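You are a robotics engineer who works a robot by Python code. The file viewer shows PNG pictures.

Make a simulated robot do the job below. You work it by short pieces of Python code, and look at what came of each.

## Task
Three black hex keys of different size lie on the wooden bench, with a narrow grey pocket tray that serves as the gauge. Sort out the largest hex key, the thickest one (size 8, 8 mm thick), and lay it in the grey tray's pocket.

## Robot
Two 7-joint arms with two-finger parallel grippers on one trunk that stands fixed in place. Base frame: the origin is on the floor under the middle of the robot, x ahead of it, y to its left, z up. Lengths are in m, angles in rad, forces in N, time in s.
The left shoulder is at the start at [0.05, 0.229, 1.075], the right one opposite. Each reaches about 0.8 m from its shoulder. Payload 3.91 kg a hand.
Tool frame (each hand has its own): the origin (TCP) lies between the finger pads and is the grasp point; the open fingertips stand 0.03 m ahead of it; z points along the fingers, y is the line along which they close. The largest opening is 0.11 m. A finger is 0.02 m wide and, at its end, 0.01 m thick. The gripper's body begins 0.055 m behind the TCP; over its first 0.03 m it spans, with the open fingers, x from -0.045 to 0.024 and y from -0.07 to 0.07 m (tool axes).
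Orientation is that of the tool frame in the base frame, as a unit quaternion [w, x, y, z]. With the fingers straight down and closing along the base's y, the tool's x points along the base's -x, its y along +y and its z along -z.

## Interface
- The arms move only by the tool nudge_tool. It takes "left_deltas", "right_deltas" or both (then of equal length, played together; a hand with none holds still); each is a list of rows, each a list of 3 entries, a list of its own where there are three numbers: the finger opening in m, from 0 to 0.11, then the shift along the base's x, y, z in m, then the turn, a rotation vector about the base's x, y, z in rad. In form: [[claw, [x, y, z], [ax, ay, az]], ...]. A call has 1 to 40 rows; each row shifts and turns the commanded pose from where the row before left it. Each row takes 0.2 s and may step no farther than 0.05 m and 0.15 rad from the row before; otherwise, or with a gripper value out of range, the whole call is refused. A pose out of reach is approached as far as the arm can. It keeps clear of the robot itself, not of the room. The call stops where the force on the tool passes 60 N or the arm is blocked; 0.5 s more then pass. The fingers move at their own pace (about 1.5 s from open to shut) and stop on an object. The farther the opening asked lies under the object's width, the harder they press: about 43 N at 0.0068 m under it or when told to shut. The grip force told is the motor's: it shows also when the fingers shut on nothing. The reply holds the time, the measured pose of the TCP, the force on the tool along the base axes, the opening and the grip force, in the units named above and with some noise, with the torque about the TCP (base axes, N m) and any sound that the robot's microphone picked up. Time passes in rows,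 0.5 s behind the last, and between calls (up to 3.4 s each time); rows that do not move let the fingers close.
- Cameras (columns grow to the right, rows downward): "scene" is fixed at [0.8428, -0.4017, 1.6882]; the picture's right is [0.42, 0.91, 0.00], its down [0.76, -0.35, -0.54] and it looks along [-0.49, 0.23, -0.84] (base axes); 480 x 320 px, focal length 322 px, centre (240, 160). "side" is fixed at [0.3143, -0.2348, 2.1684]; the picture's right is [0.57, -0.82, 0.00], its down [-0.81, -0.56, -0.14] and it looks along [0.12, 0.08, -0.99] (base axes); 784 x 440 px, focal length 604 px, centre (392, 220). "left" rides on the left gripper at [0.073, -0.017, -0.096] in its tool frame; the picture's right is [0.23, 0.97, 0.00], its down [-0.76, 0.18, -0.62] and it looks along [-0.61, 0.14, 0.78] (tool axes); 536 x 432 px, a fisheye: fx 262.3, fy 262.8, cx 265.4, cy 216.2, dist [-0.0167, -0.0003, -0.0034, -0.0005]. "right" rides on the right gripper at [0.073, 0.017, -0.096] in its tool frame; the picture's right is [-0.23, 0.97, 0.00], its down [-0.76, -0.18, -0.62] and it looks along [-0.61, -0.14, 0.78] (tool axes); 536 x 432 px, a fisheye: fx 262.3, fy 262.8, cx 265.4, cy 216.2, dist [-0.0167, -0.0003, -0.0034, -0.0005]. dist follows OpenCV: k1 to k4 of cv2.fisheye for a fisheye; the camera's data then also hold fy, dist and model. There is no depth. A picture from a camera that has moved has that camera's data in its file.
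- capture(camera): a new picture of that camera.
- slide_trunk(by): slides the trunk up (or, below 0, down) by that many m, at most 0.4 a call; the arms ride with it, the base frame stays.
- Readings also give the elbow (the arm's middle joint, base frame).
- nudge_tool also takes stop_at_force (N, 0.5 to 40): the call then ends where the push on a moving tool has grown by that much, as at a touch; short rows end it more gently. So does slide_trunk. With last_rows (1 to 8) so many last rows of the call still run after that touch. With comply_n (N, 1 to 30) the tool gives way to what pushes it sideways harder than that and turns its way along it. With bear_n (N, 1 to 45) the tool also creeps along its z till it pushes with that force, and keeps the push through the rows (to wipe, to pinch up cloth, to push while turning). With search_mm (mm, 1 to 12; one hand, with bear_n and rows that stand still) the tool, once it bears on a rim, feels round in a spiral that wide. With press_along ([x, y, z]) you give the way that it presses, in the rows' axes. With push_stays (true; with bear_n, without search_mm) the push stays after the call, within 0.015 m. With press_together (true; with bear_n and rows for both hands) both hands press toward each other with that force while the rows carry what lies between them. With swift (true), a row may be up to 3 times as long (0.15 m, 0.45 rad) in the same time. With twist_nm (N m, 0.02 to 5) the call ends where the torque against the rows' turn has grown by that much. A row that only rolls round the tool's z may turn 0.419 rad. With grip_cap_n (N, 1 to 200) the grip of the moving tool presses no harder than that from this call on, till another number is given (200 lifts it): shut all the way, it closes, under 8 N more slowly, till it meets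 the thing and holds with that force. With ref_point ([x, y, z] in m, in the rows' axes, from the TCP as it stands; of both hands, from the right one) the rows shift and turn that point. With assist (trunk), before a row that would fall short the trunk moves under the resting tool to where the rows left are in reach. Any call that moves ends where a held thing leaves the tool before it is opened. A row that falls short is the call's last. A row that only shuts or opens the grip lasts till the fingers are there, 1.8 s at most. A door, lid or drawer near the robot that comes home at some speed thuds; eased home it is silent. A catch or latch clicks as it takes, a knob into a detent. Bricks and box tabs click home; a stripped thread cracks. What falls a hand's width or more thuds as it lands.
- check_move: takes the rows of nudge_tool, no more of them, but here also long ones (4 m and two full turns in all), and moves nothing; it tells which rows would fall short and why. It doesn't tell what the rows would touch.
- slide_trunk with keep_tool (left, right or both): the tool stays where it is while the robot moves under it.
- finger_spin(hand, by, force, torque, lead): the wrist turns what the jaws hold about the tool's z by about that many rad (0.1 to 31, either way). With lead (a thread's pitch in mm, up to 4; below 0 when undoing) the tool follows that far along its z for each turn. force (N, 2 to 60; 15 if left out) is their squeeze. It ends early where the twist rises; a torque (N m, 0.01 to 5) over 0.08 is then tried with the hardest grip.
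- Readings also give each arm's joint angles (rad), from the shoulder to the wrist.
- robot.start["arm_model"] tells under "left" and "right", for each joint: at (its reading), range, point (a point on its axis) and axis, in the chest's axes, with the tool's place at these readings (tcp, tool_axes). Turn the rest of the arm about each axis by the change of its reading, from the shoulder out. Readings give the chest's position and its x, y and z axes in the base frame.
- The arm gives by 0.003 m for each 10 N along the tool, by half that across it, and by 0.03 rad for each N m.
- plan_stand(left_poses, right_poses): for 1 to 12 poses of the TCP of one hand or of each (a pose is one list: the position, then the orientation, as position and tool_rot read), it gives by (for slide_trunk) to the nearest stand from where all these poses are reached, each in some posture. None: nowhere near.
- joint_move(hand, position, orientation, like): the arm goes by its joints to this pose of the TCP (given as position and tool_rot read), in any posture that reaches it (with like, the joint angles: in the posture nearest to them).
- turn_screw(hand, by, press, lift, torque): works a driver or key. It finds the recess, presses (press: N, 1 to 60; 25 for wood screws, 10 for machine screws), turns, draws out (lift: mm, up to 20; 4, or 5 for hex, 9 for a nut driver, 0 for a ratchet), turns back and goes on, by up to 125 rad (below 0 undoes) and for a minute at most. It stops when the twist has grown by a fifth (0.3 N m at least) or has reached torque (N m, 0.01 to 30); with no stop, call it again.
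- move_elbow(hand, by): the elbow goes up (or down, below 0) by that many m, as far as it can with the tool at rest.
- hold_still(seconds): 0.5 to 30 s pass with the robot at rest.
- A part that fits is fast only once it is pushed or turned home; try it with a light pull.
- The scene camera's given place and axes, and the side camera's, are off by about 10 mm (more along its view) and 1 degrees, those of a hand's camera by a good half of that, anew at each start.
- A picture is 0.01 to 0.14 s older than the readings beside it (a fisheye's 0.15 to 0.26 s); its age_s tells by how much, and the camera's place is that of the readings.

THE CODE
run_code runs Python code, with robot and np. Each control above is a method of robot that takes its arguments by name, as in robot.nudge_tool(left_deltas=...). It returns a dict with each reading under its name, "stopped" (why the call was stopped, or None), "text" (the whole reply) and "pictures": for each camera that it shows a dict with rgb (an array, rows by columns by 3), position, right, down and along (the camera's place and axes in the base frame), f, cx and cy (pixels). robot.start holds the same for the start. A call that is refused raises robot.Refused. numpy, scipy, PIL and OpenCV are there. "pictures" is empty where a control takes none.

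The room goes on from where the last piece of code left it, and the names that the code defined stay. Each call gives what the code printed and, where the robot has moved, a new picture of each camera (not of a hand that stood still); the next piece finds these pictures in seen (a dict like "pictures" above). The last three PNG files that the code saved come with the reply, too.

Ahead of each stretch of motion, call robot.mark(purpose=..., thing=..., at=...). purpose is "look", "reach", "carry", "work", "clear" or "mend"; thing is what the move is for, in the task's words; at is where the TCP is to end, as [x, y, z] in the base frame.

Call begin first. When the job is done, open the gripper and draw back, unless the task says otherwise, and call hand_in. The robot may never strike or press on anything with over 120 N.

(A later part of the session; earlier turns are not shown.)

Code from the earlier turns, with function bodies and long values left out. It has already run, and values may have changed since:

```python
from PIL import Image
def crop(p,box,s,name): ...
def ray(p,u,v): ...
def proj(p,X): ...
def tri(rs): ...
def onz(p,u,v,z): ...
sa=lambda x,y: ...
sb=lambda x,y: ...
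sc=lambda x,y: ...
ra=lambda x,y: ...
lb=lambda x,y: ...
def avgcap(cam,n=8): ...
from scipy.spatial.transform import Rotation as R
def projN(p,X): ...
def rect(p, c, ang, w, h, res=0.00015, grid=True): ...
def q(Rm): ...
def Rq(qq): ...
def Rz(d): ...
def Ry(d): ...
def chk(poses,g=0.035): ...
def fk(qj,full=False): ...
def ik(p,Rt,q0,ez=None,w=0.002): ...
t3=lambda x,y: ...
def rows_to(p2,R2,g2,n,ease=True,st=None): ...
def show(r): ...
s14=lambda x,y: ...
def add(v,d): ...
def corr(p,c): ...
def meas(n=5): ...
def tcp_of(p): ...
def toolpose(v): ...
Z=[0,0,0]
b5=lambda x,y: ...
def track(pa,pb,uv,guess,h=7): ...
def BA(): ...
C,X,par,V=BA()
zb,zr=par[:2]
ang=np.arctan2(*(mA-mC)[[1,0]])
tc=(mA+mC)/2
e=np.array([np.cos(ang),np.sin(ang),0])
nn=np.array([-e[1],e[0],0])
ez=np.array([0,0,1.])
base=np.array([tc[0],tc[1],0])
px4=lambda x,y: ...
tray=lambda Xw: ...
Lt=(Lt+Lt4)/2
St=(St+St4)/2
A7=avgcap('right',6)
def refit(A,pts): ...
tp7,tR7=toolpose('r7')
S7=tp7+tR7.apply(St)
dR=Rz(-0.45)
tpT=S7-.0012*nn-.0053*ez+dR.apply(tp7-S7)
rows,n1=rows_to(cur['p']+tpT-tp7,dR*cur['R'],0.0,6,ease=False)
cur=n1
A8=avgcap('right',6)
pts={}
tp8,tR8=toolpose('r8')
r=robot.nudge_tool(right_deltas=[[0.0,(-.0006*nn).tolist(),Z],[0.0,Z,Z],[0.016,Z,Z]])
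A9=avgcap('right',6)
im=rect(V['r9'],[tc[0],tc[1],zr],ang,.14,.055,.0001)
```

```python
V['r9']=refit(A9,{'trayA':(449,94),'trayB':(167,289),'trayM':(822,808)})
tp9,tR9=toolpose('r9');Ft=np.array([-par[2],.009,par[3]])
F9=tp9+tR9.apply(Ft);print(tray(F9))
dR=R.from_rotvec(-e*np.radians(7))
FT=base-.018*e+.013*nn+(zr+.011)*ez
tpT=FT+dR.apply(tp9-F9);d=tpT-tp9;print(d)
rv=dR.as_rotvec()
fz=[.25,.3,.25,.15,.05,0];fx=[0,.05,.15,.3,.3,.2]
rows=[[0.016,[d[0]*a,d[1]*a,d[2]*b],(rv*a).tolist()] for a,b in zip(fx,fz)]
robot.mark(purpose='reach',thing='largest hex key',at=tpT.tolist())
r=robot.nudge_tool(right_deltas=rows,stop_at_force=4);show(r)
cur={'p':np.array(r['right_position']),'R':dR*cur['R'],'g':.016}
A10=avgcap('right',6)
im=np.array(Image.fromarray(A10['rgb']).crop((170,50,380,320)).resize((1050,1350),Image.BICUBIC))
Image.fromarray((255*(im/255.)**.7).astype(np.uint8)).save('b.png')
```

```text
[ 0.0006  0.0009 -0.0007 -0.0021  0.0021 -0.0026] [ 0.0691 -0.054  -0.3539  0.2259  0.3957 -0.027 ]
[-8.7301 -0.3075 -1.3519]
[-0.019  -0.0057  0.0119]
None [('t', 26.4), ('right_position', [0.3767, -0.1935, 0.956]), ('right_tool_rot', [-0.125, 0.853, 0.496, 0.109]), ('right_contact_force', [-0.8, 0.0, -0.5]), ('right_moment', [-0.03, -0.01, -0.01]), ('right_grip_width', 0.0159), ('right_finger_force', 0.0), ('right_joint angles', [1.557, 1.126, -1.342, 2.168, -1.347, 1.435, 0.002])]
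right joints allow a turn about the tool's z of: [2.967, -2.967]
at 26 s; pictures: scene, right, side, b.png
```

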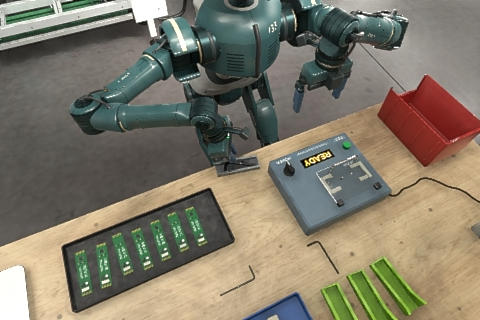

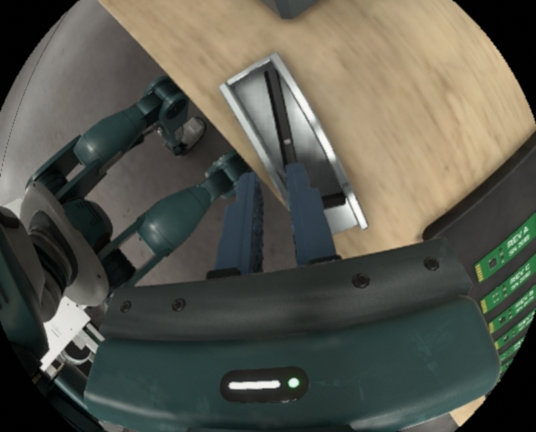

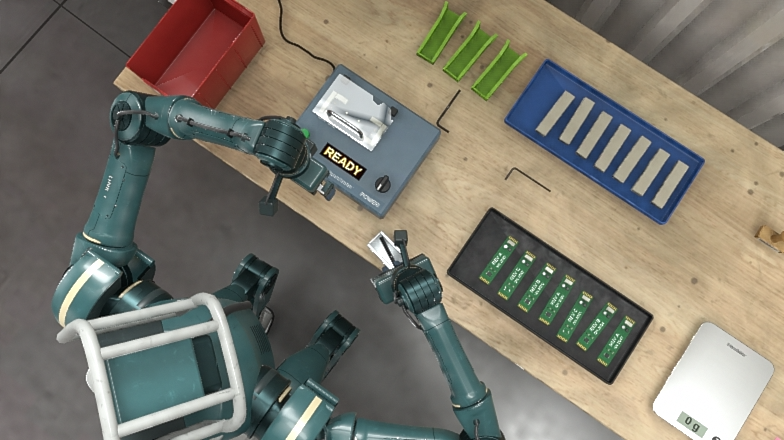

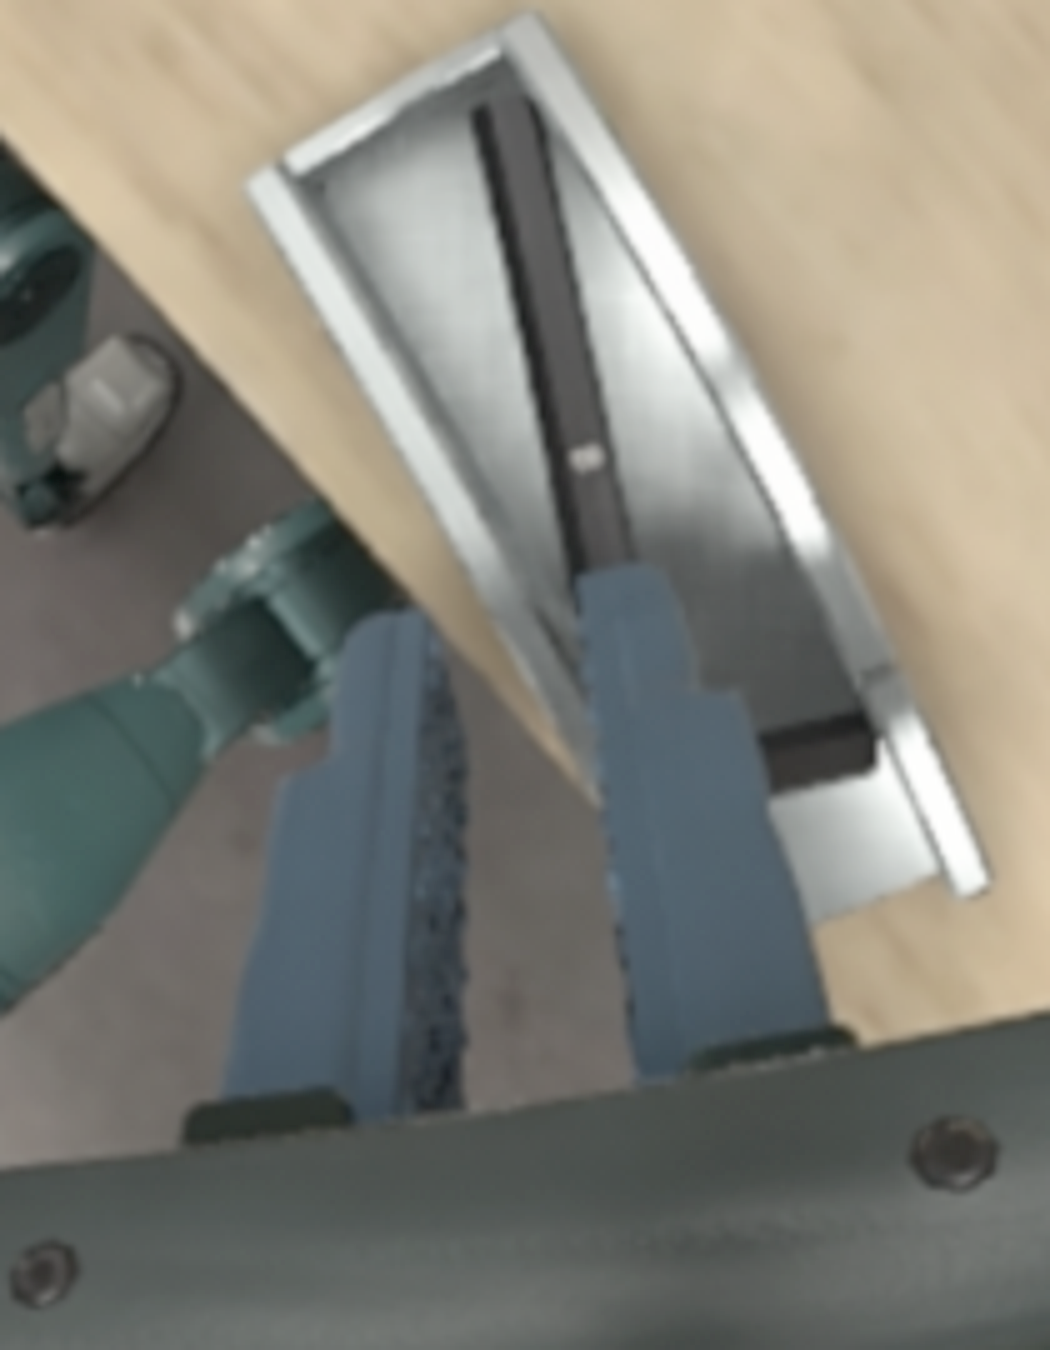

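```python
V['r10']=refit(A10,{'trayA':(533,6),'trayB':(242,187),'trayD':(994,886),'trayM':(876,675)})
tp10,tR10=toolpose('r10');print(tp10,tray(tp10+tR10.apply(Ft)))
Xd,er=tri([ray(V['r9'],*b5(512,581)),ray(V['r10'],*b5(586,458))]);print('dot',tray(Xd),er)
im=rect(V['r10'],[tc[0],tc[1],zr],ang,.14,.055,.0001)
im2=rect(V['r9'],[tc[0],tc[1],zr],ang,.14,.055,.0001)
Image.fromarray((255*(np.vstack([im,im2])/255.)**.6).astype(np.uint8)).save('a.png')
print(tray(V['r10']['position']),tray(V['r9']['position']))
```

```text
[ 0.0005 -0.0009 -0.0002  0.0011  0.0029 -0.0044] [-1.0443  1.2464  0.0348 -0.9556 -0.6529  0.215   1.7355 -0.5645]
[ 0.3776 -0.192   0.9552] [-16.882   12.3947   9.728 ]
dot [11.0129  0.9583  1.8395] [0.0001, 0.0001]
[ 17.209  -19.2046 161.0901] [ 25.6561 -50.273  144.909 ]
at 26 s; pictures: a.png
```

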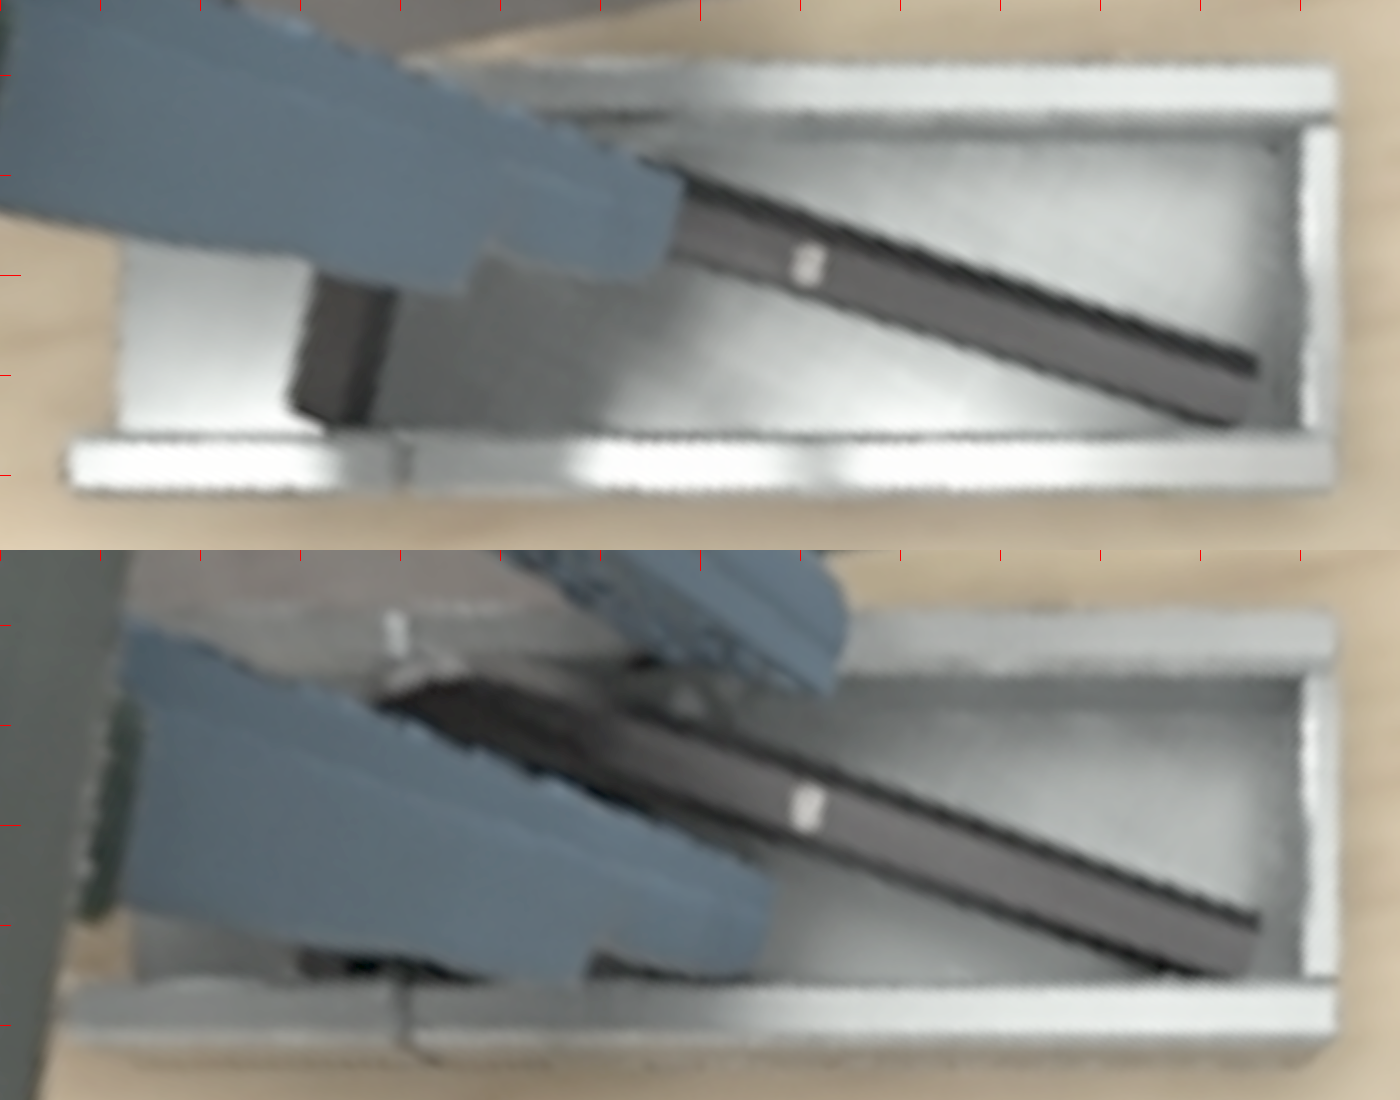

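```python
robot.mark(purpose='work',thing='largest hex key',at=[0.3767,-0.194,0.944])
rows=[[0.016,(-.0015*ez-.0005*e).tolist(),Z]]*2+[[0.016,[0,0,-.001],Z]]*12
r=robot.nudge_tool(right_deltas=rows,stop_at_force=6);show(r)
A11=avgcap('right',6)
im=np.array(Image.fromarray(A11['rgb']).crop((170,40,380,310)).resize((1050,1350),Image.BICUBIC))
Image.fromarray((255*(im/255.)**.7).astype(np.uint8)).save('b.png')
```

```text
stopped in row 7 (right hand): the force on the tool changed by as much as was asked; the commanded pose now lies on the row's line, as far along as the tool got [('t', 28.4), ('right_position', [0.3757, -0.1936, 0.9508]), ('right_tool_rot', [-0.126, 0.852, 0.497, 0.11]), ('right_contact_force', [1.0, -0.2, 2.0]), ('right_moment', [-0.05, 0.0, -0.01]), ('right_grip_width', 0.0159), ('right_finger_force', 0.0), ('right_joint angles', [1.546, 1.131, -1.344, 2.169, -1.354, 1.429, -0.005])]
right joints allow a turn about the tool's z of: [2.967, -2.967]
stopped in row 7 (right hand): the force on the tool changed by as much as was asked; the commanded pose now lies on the row's line, as far along as the tool got
at 28 s; pictures: scene, right, side, b.png
```

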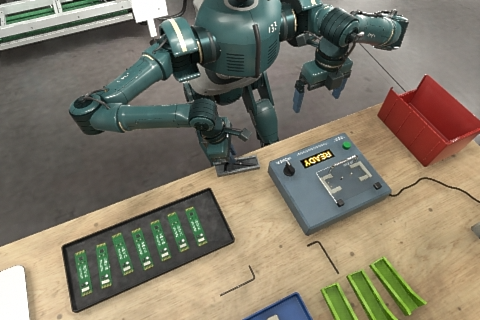

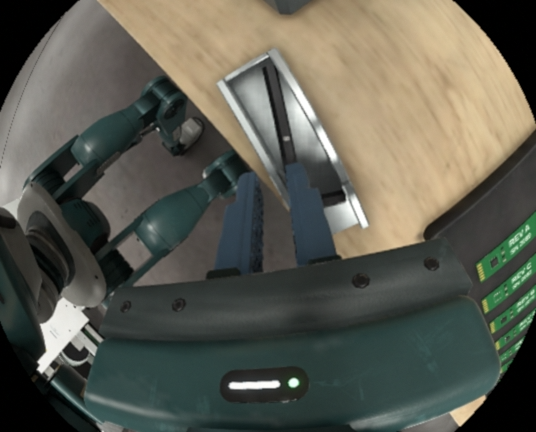

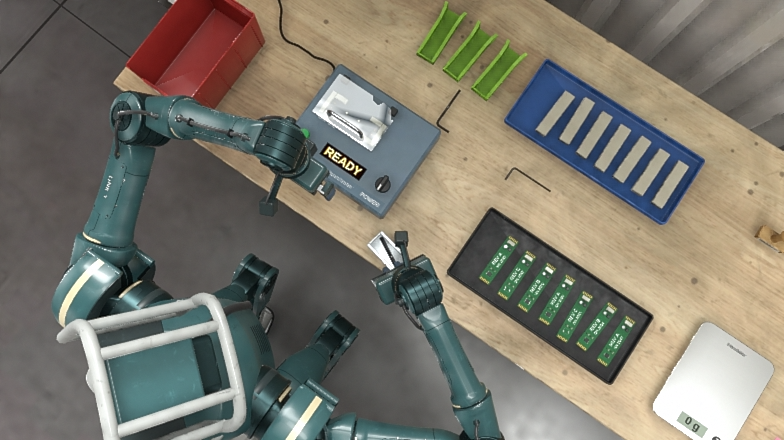

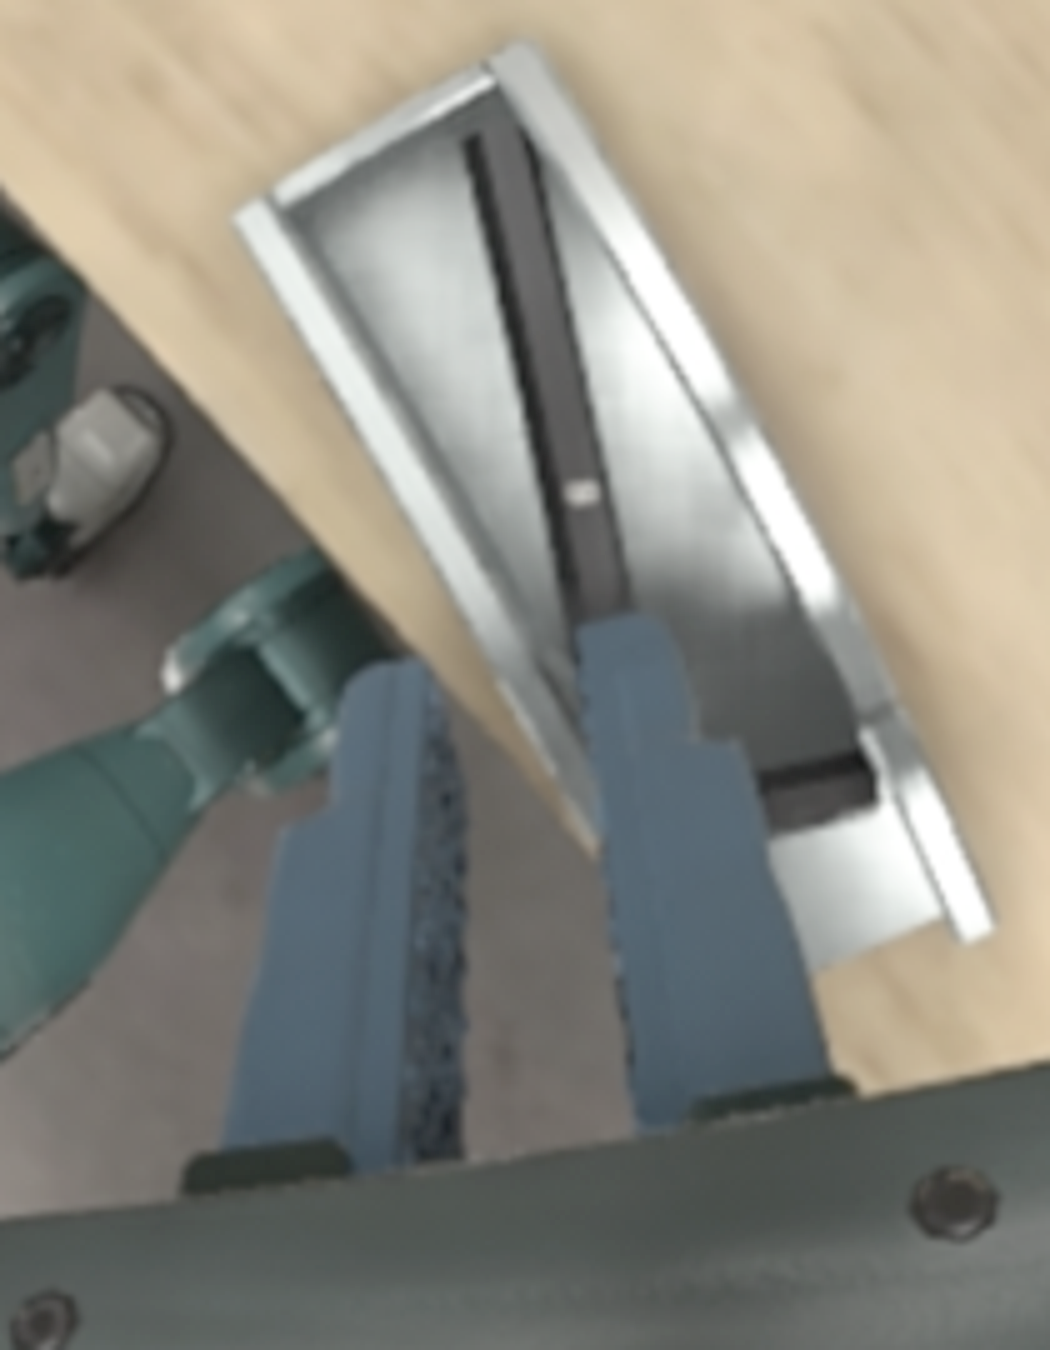

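```python
cur['p']=np.array(r['right_position'])
end=cur['p']+[-0.01,-0.06,0.11]
robot.mark(purpose='clear',thing='largest hex key',at=end.tolist())
fz=np.array([.04,.09,.14,.17,.18,.16,.13,.09]);fx=np.array([0,.02,.08,.15,.21,.23,.19,.12])
gs=[.016,.016,.05,.08,.08,.08,.08,.08]
rows=[[g,[-.01*a,-.06*a,.11*b],Z] for g,a,b in zip(gs,fx,fz)]
c=robot.check_move(right_deltas=rows)['text'];print(c)
if 'every row' in c:
    r=robot.nudge_tool(right_deltas=rows);show(r)
    B={c:avgcap(c,6) for c in ['left','right','side','scene']}
    crop(B['left'],(55,30,175,110),8,'a.png')
    crop(B['scene'],(205,145,270,185),14,'c.png')
    Image.fromarray(np.vstack([rect(corr(B[c],C[c]),[tc[0],tc[1],zr],ang,.16,.06,.00014) for c in ['right','left','side']])).save('b.png')
```

```text
every row is in reach
None [('t', 30.4), ('right_position', [0.3664, -0.2567, 1.0619]), ('right_tool_rot', [-0.125, 0.852, 0.495, 0.111]), ('right_contact_force', [0.0, 0.1, 0.4]), ('right_moment', [0.04, 0.0, 0.01]), ('right_grip_width', 0.08), ('right_finger_force', 0.0), ('right_joint angles', [1.723, 1.216, -1.169, 2.028, -1.107, 1.723, -0.113])]
right joints allow a turn about the tool's z of: [3.142, -2.967]
at 30 s; pictures: scene, right, side, a.png, c.png, b.png
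```

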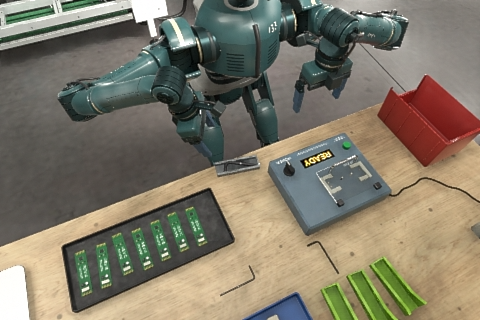

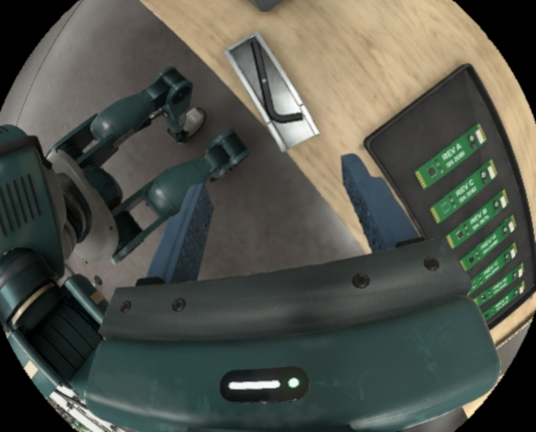

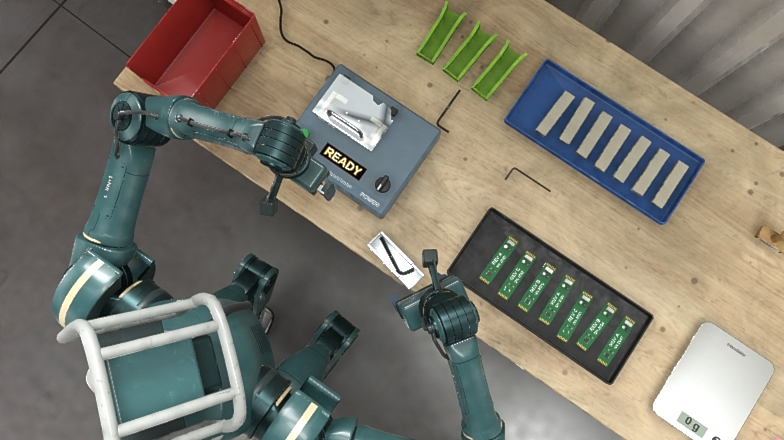

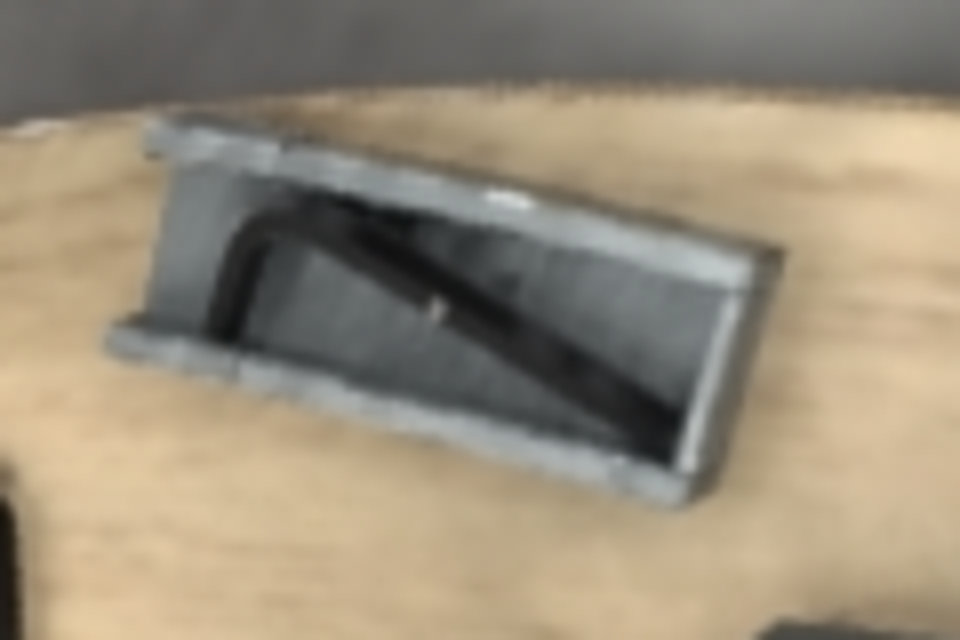

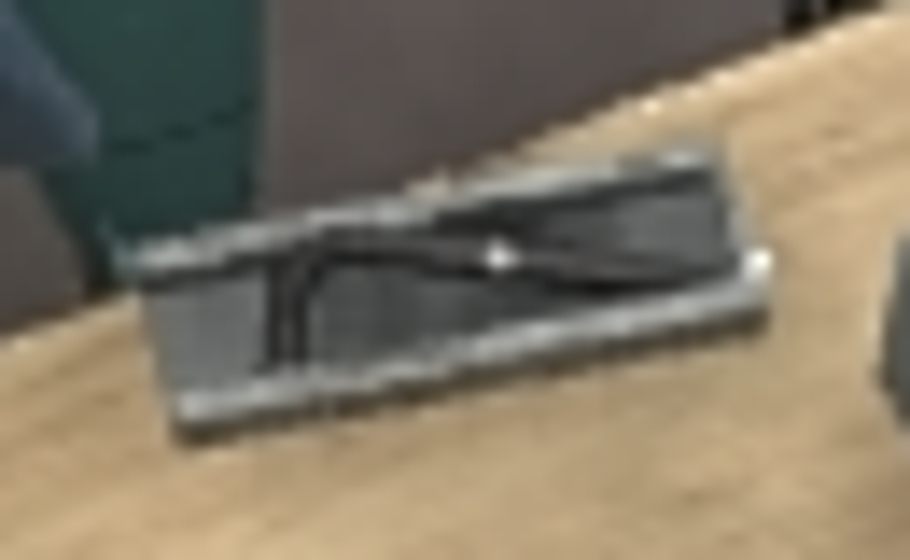

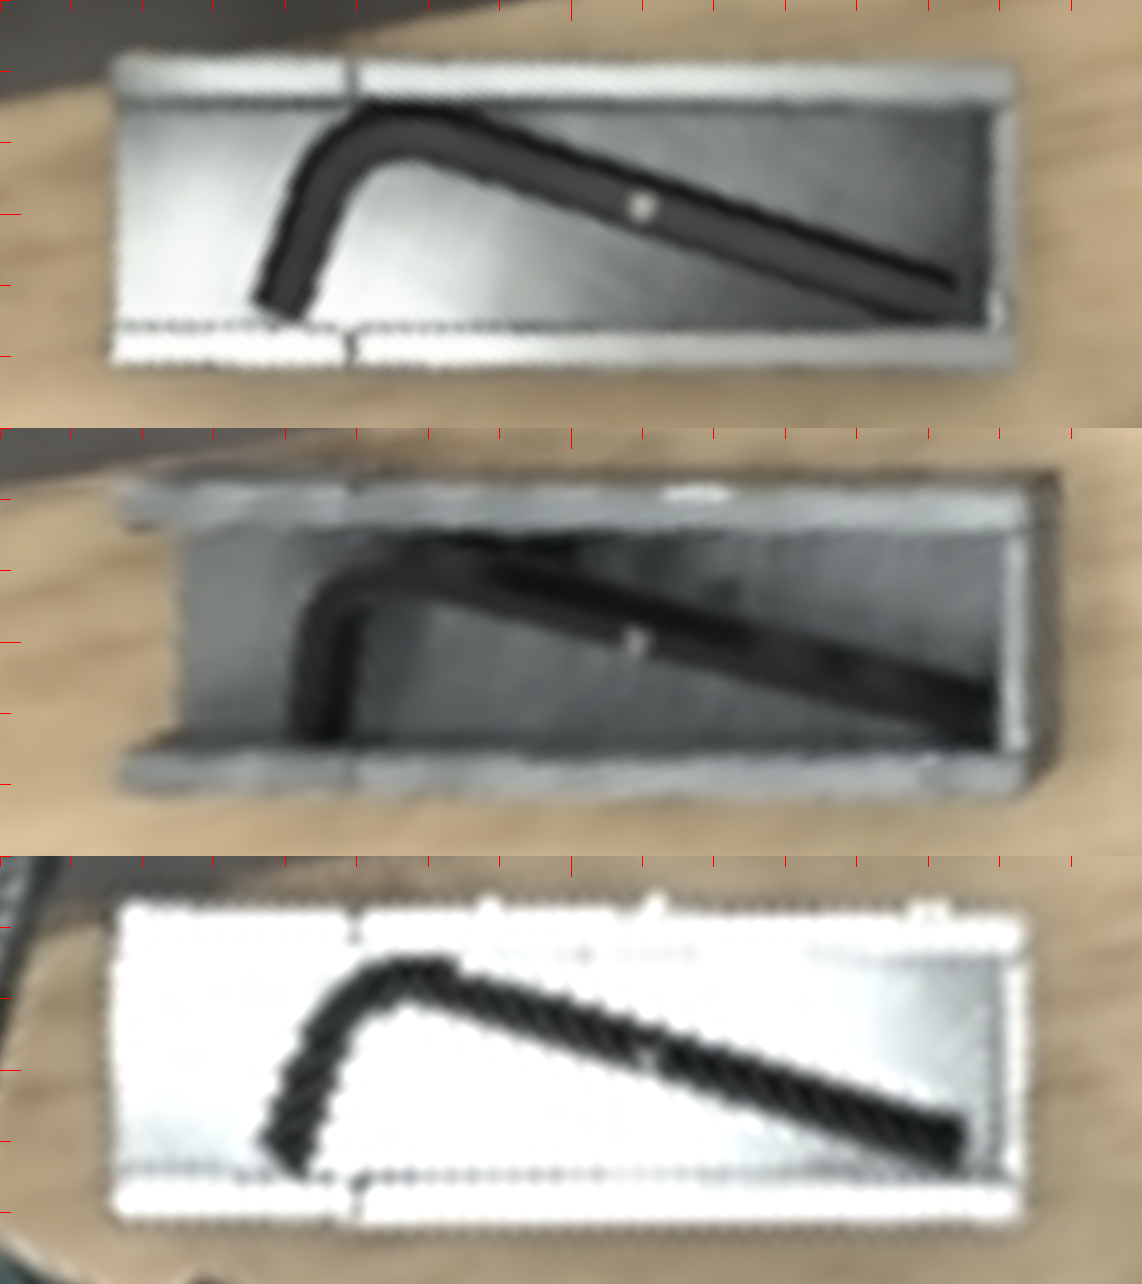

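Request:
hand_in()

```text
Handed in.
```

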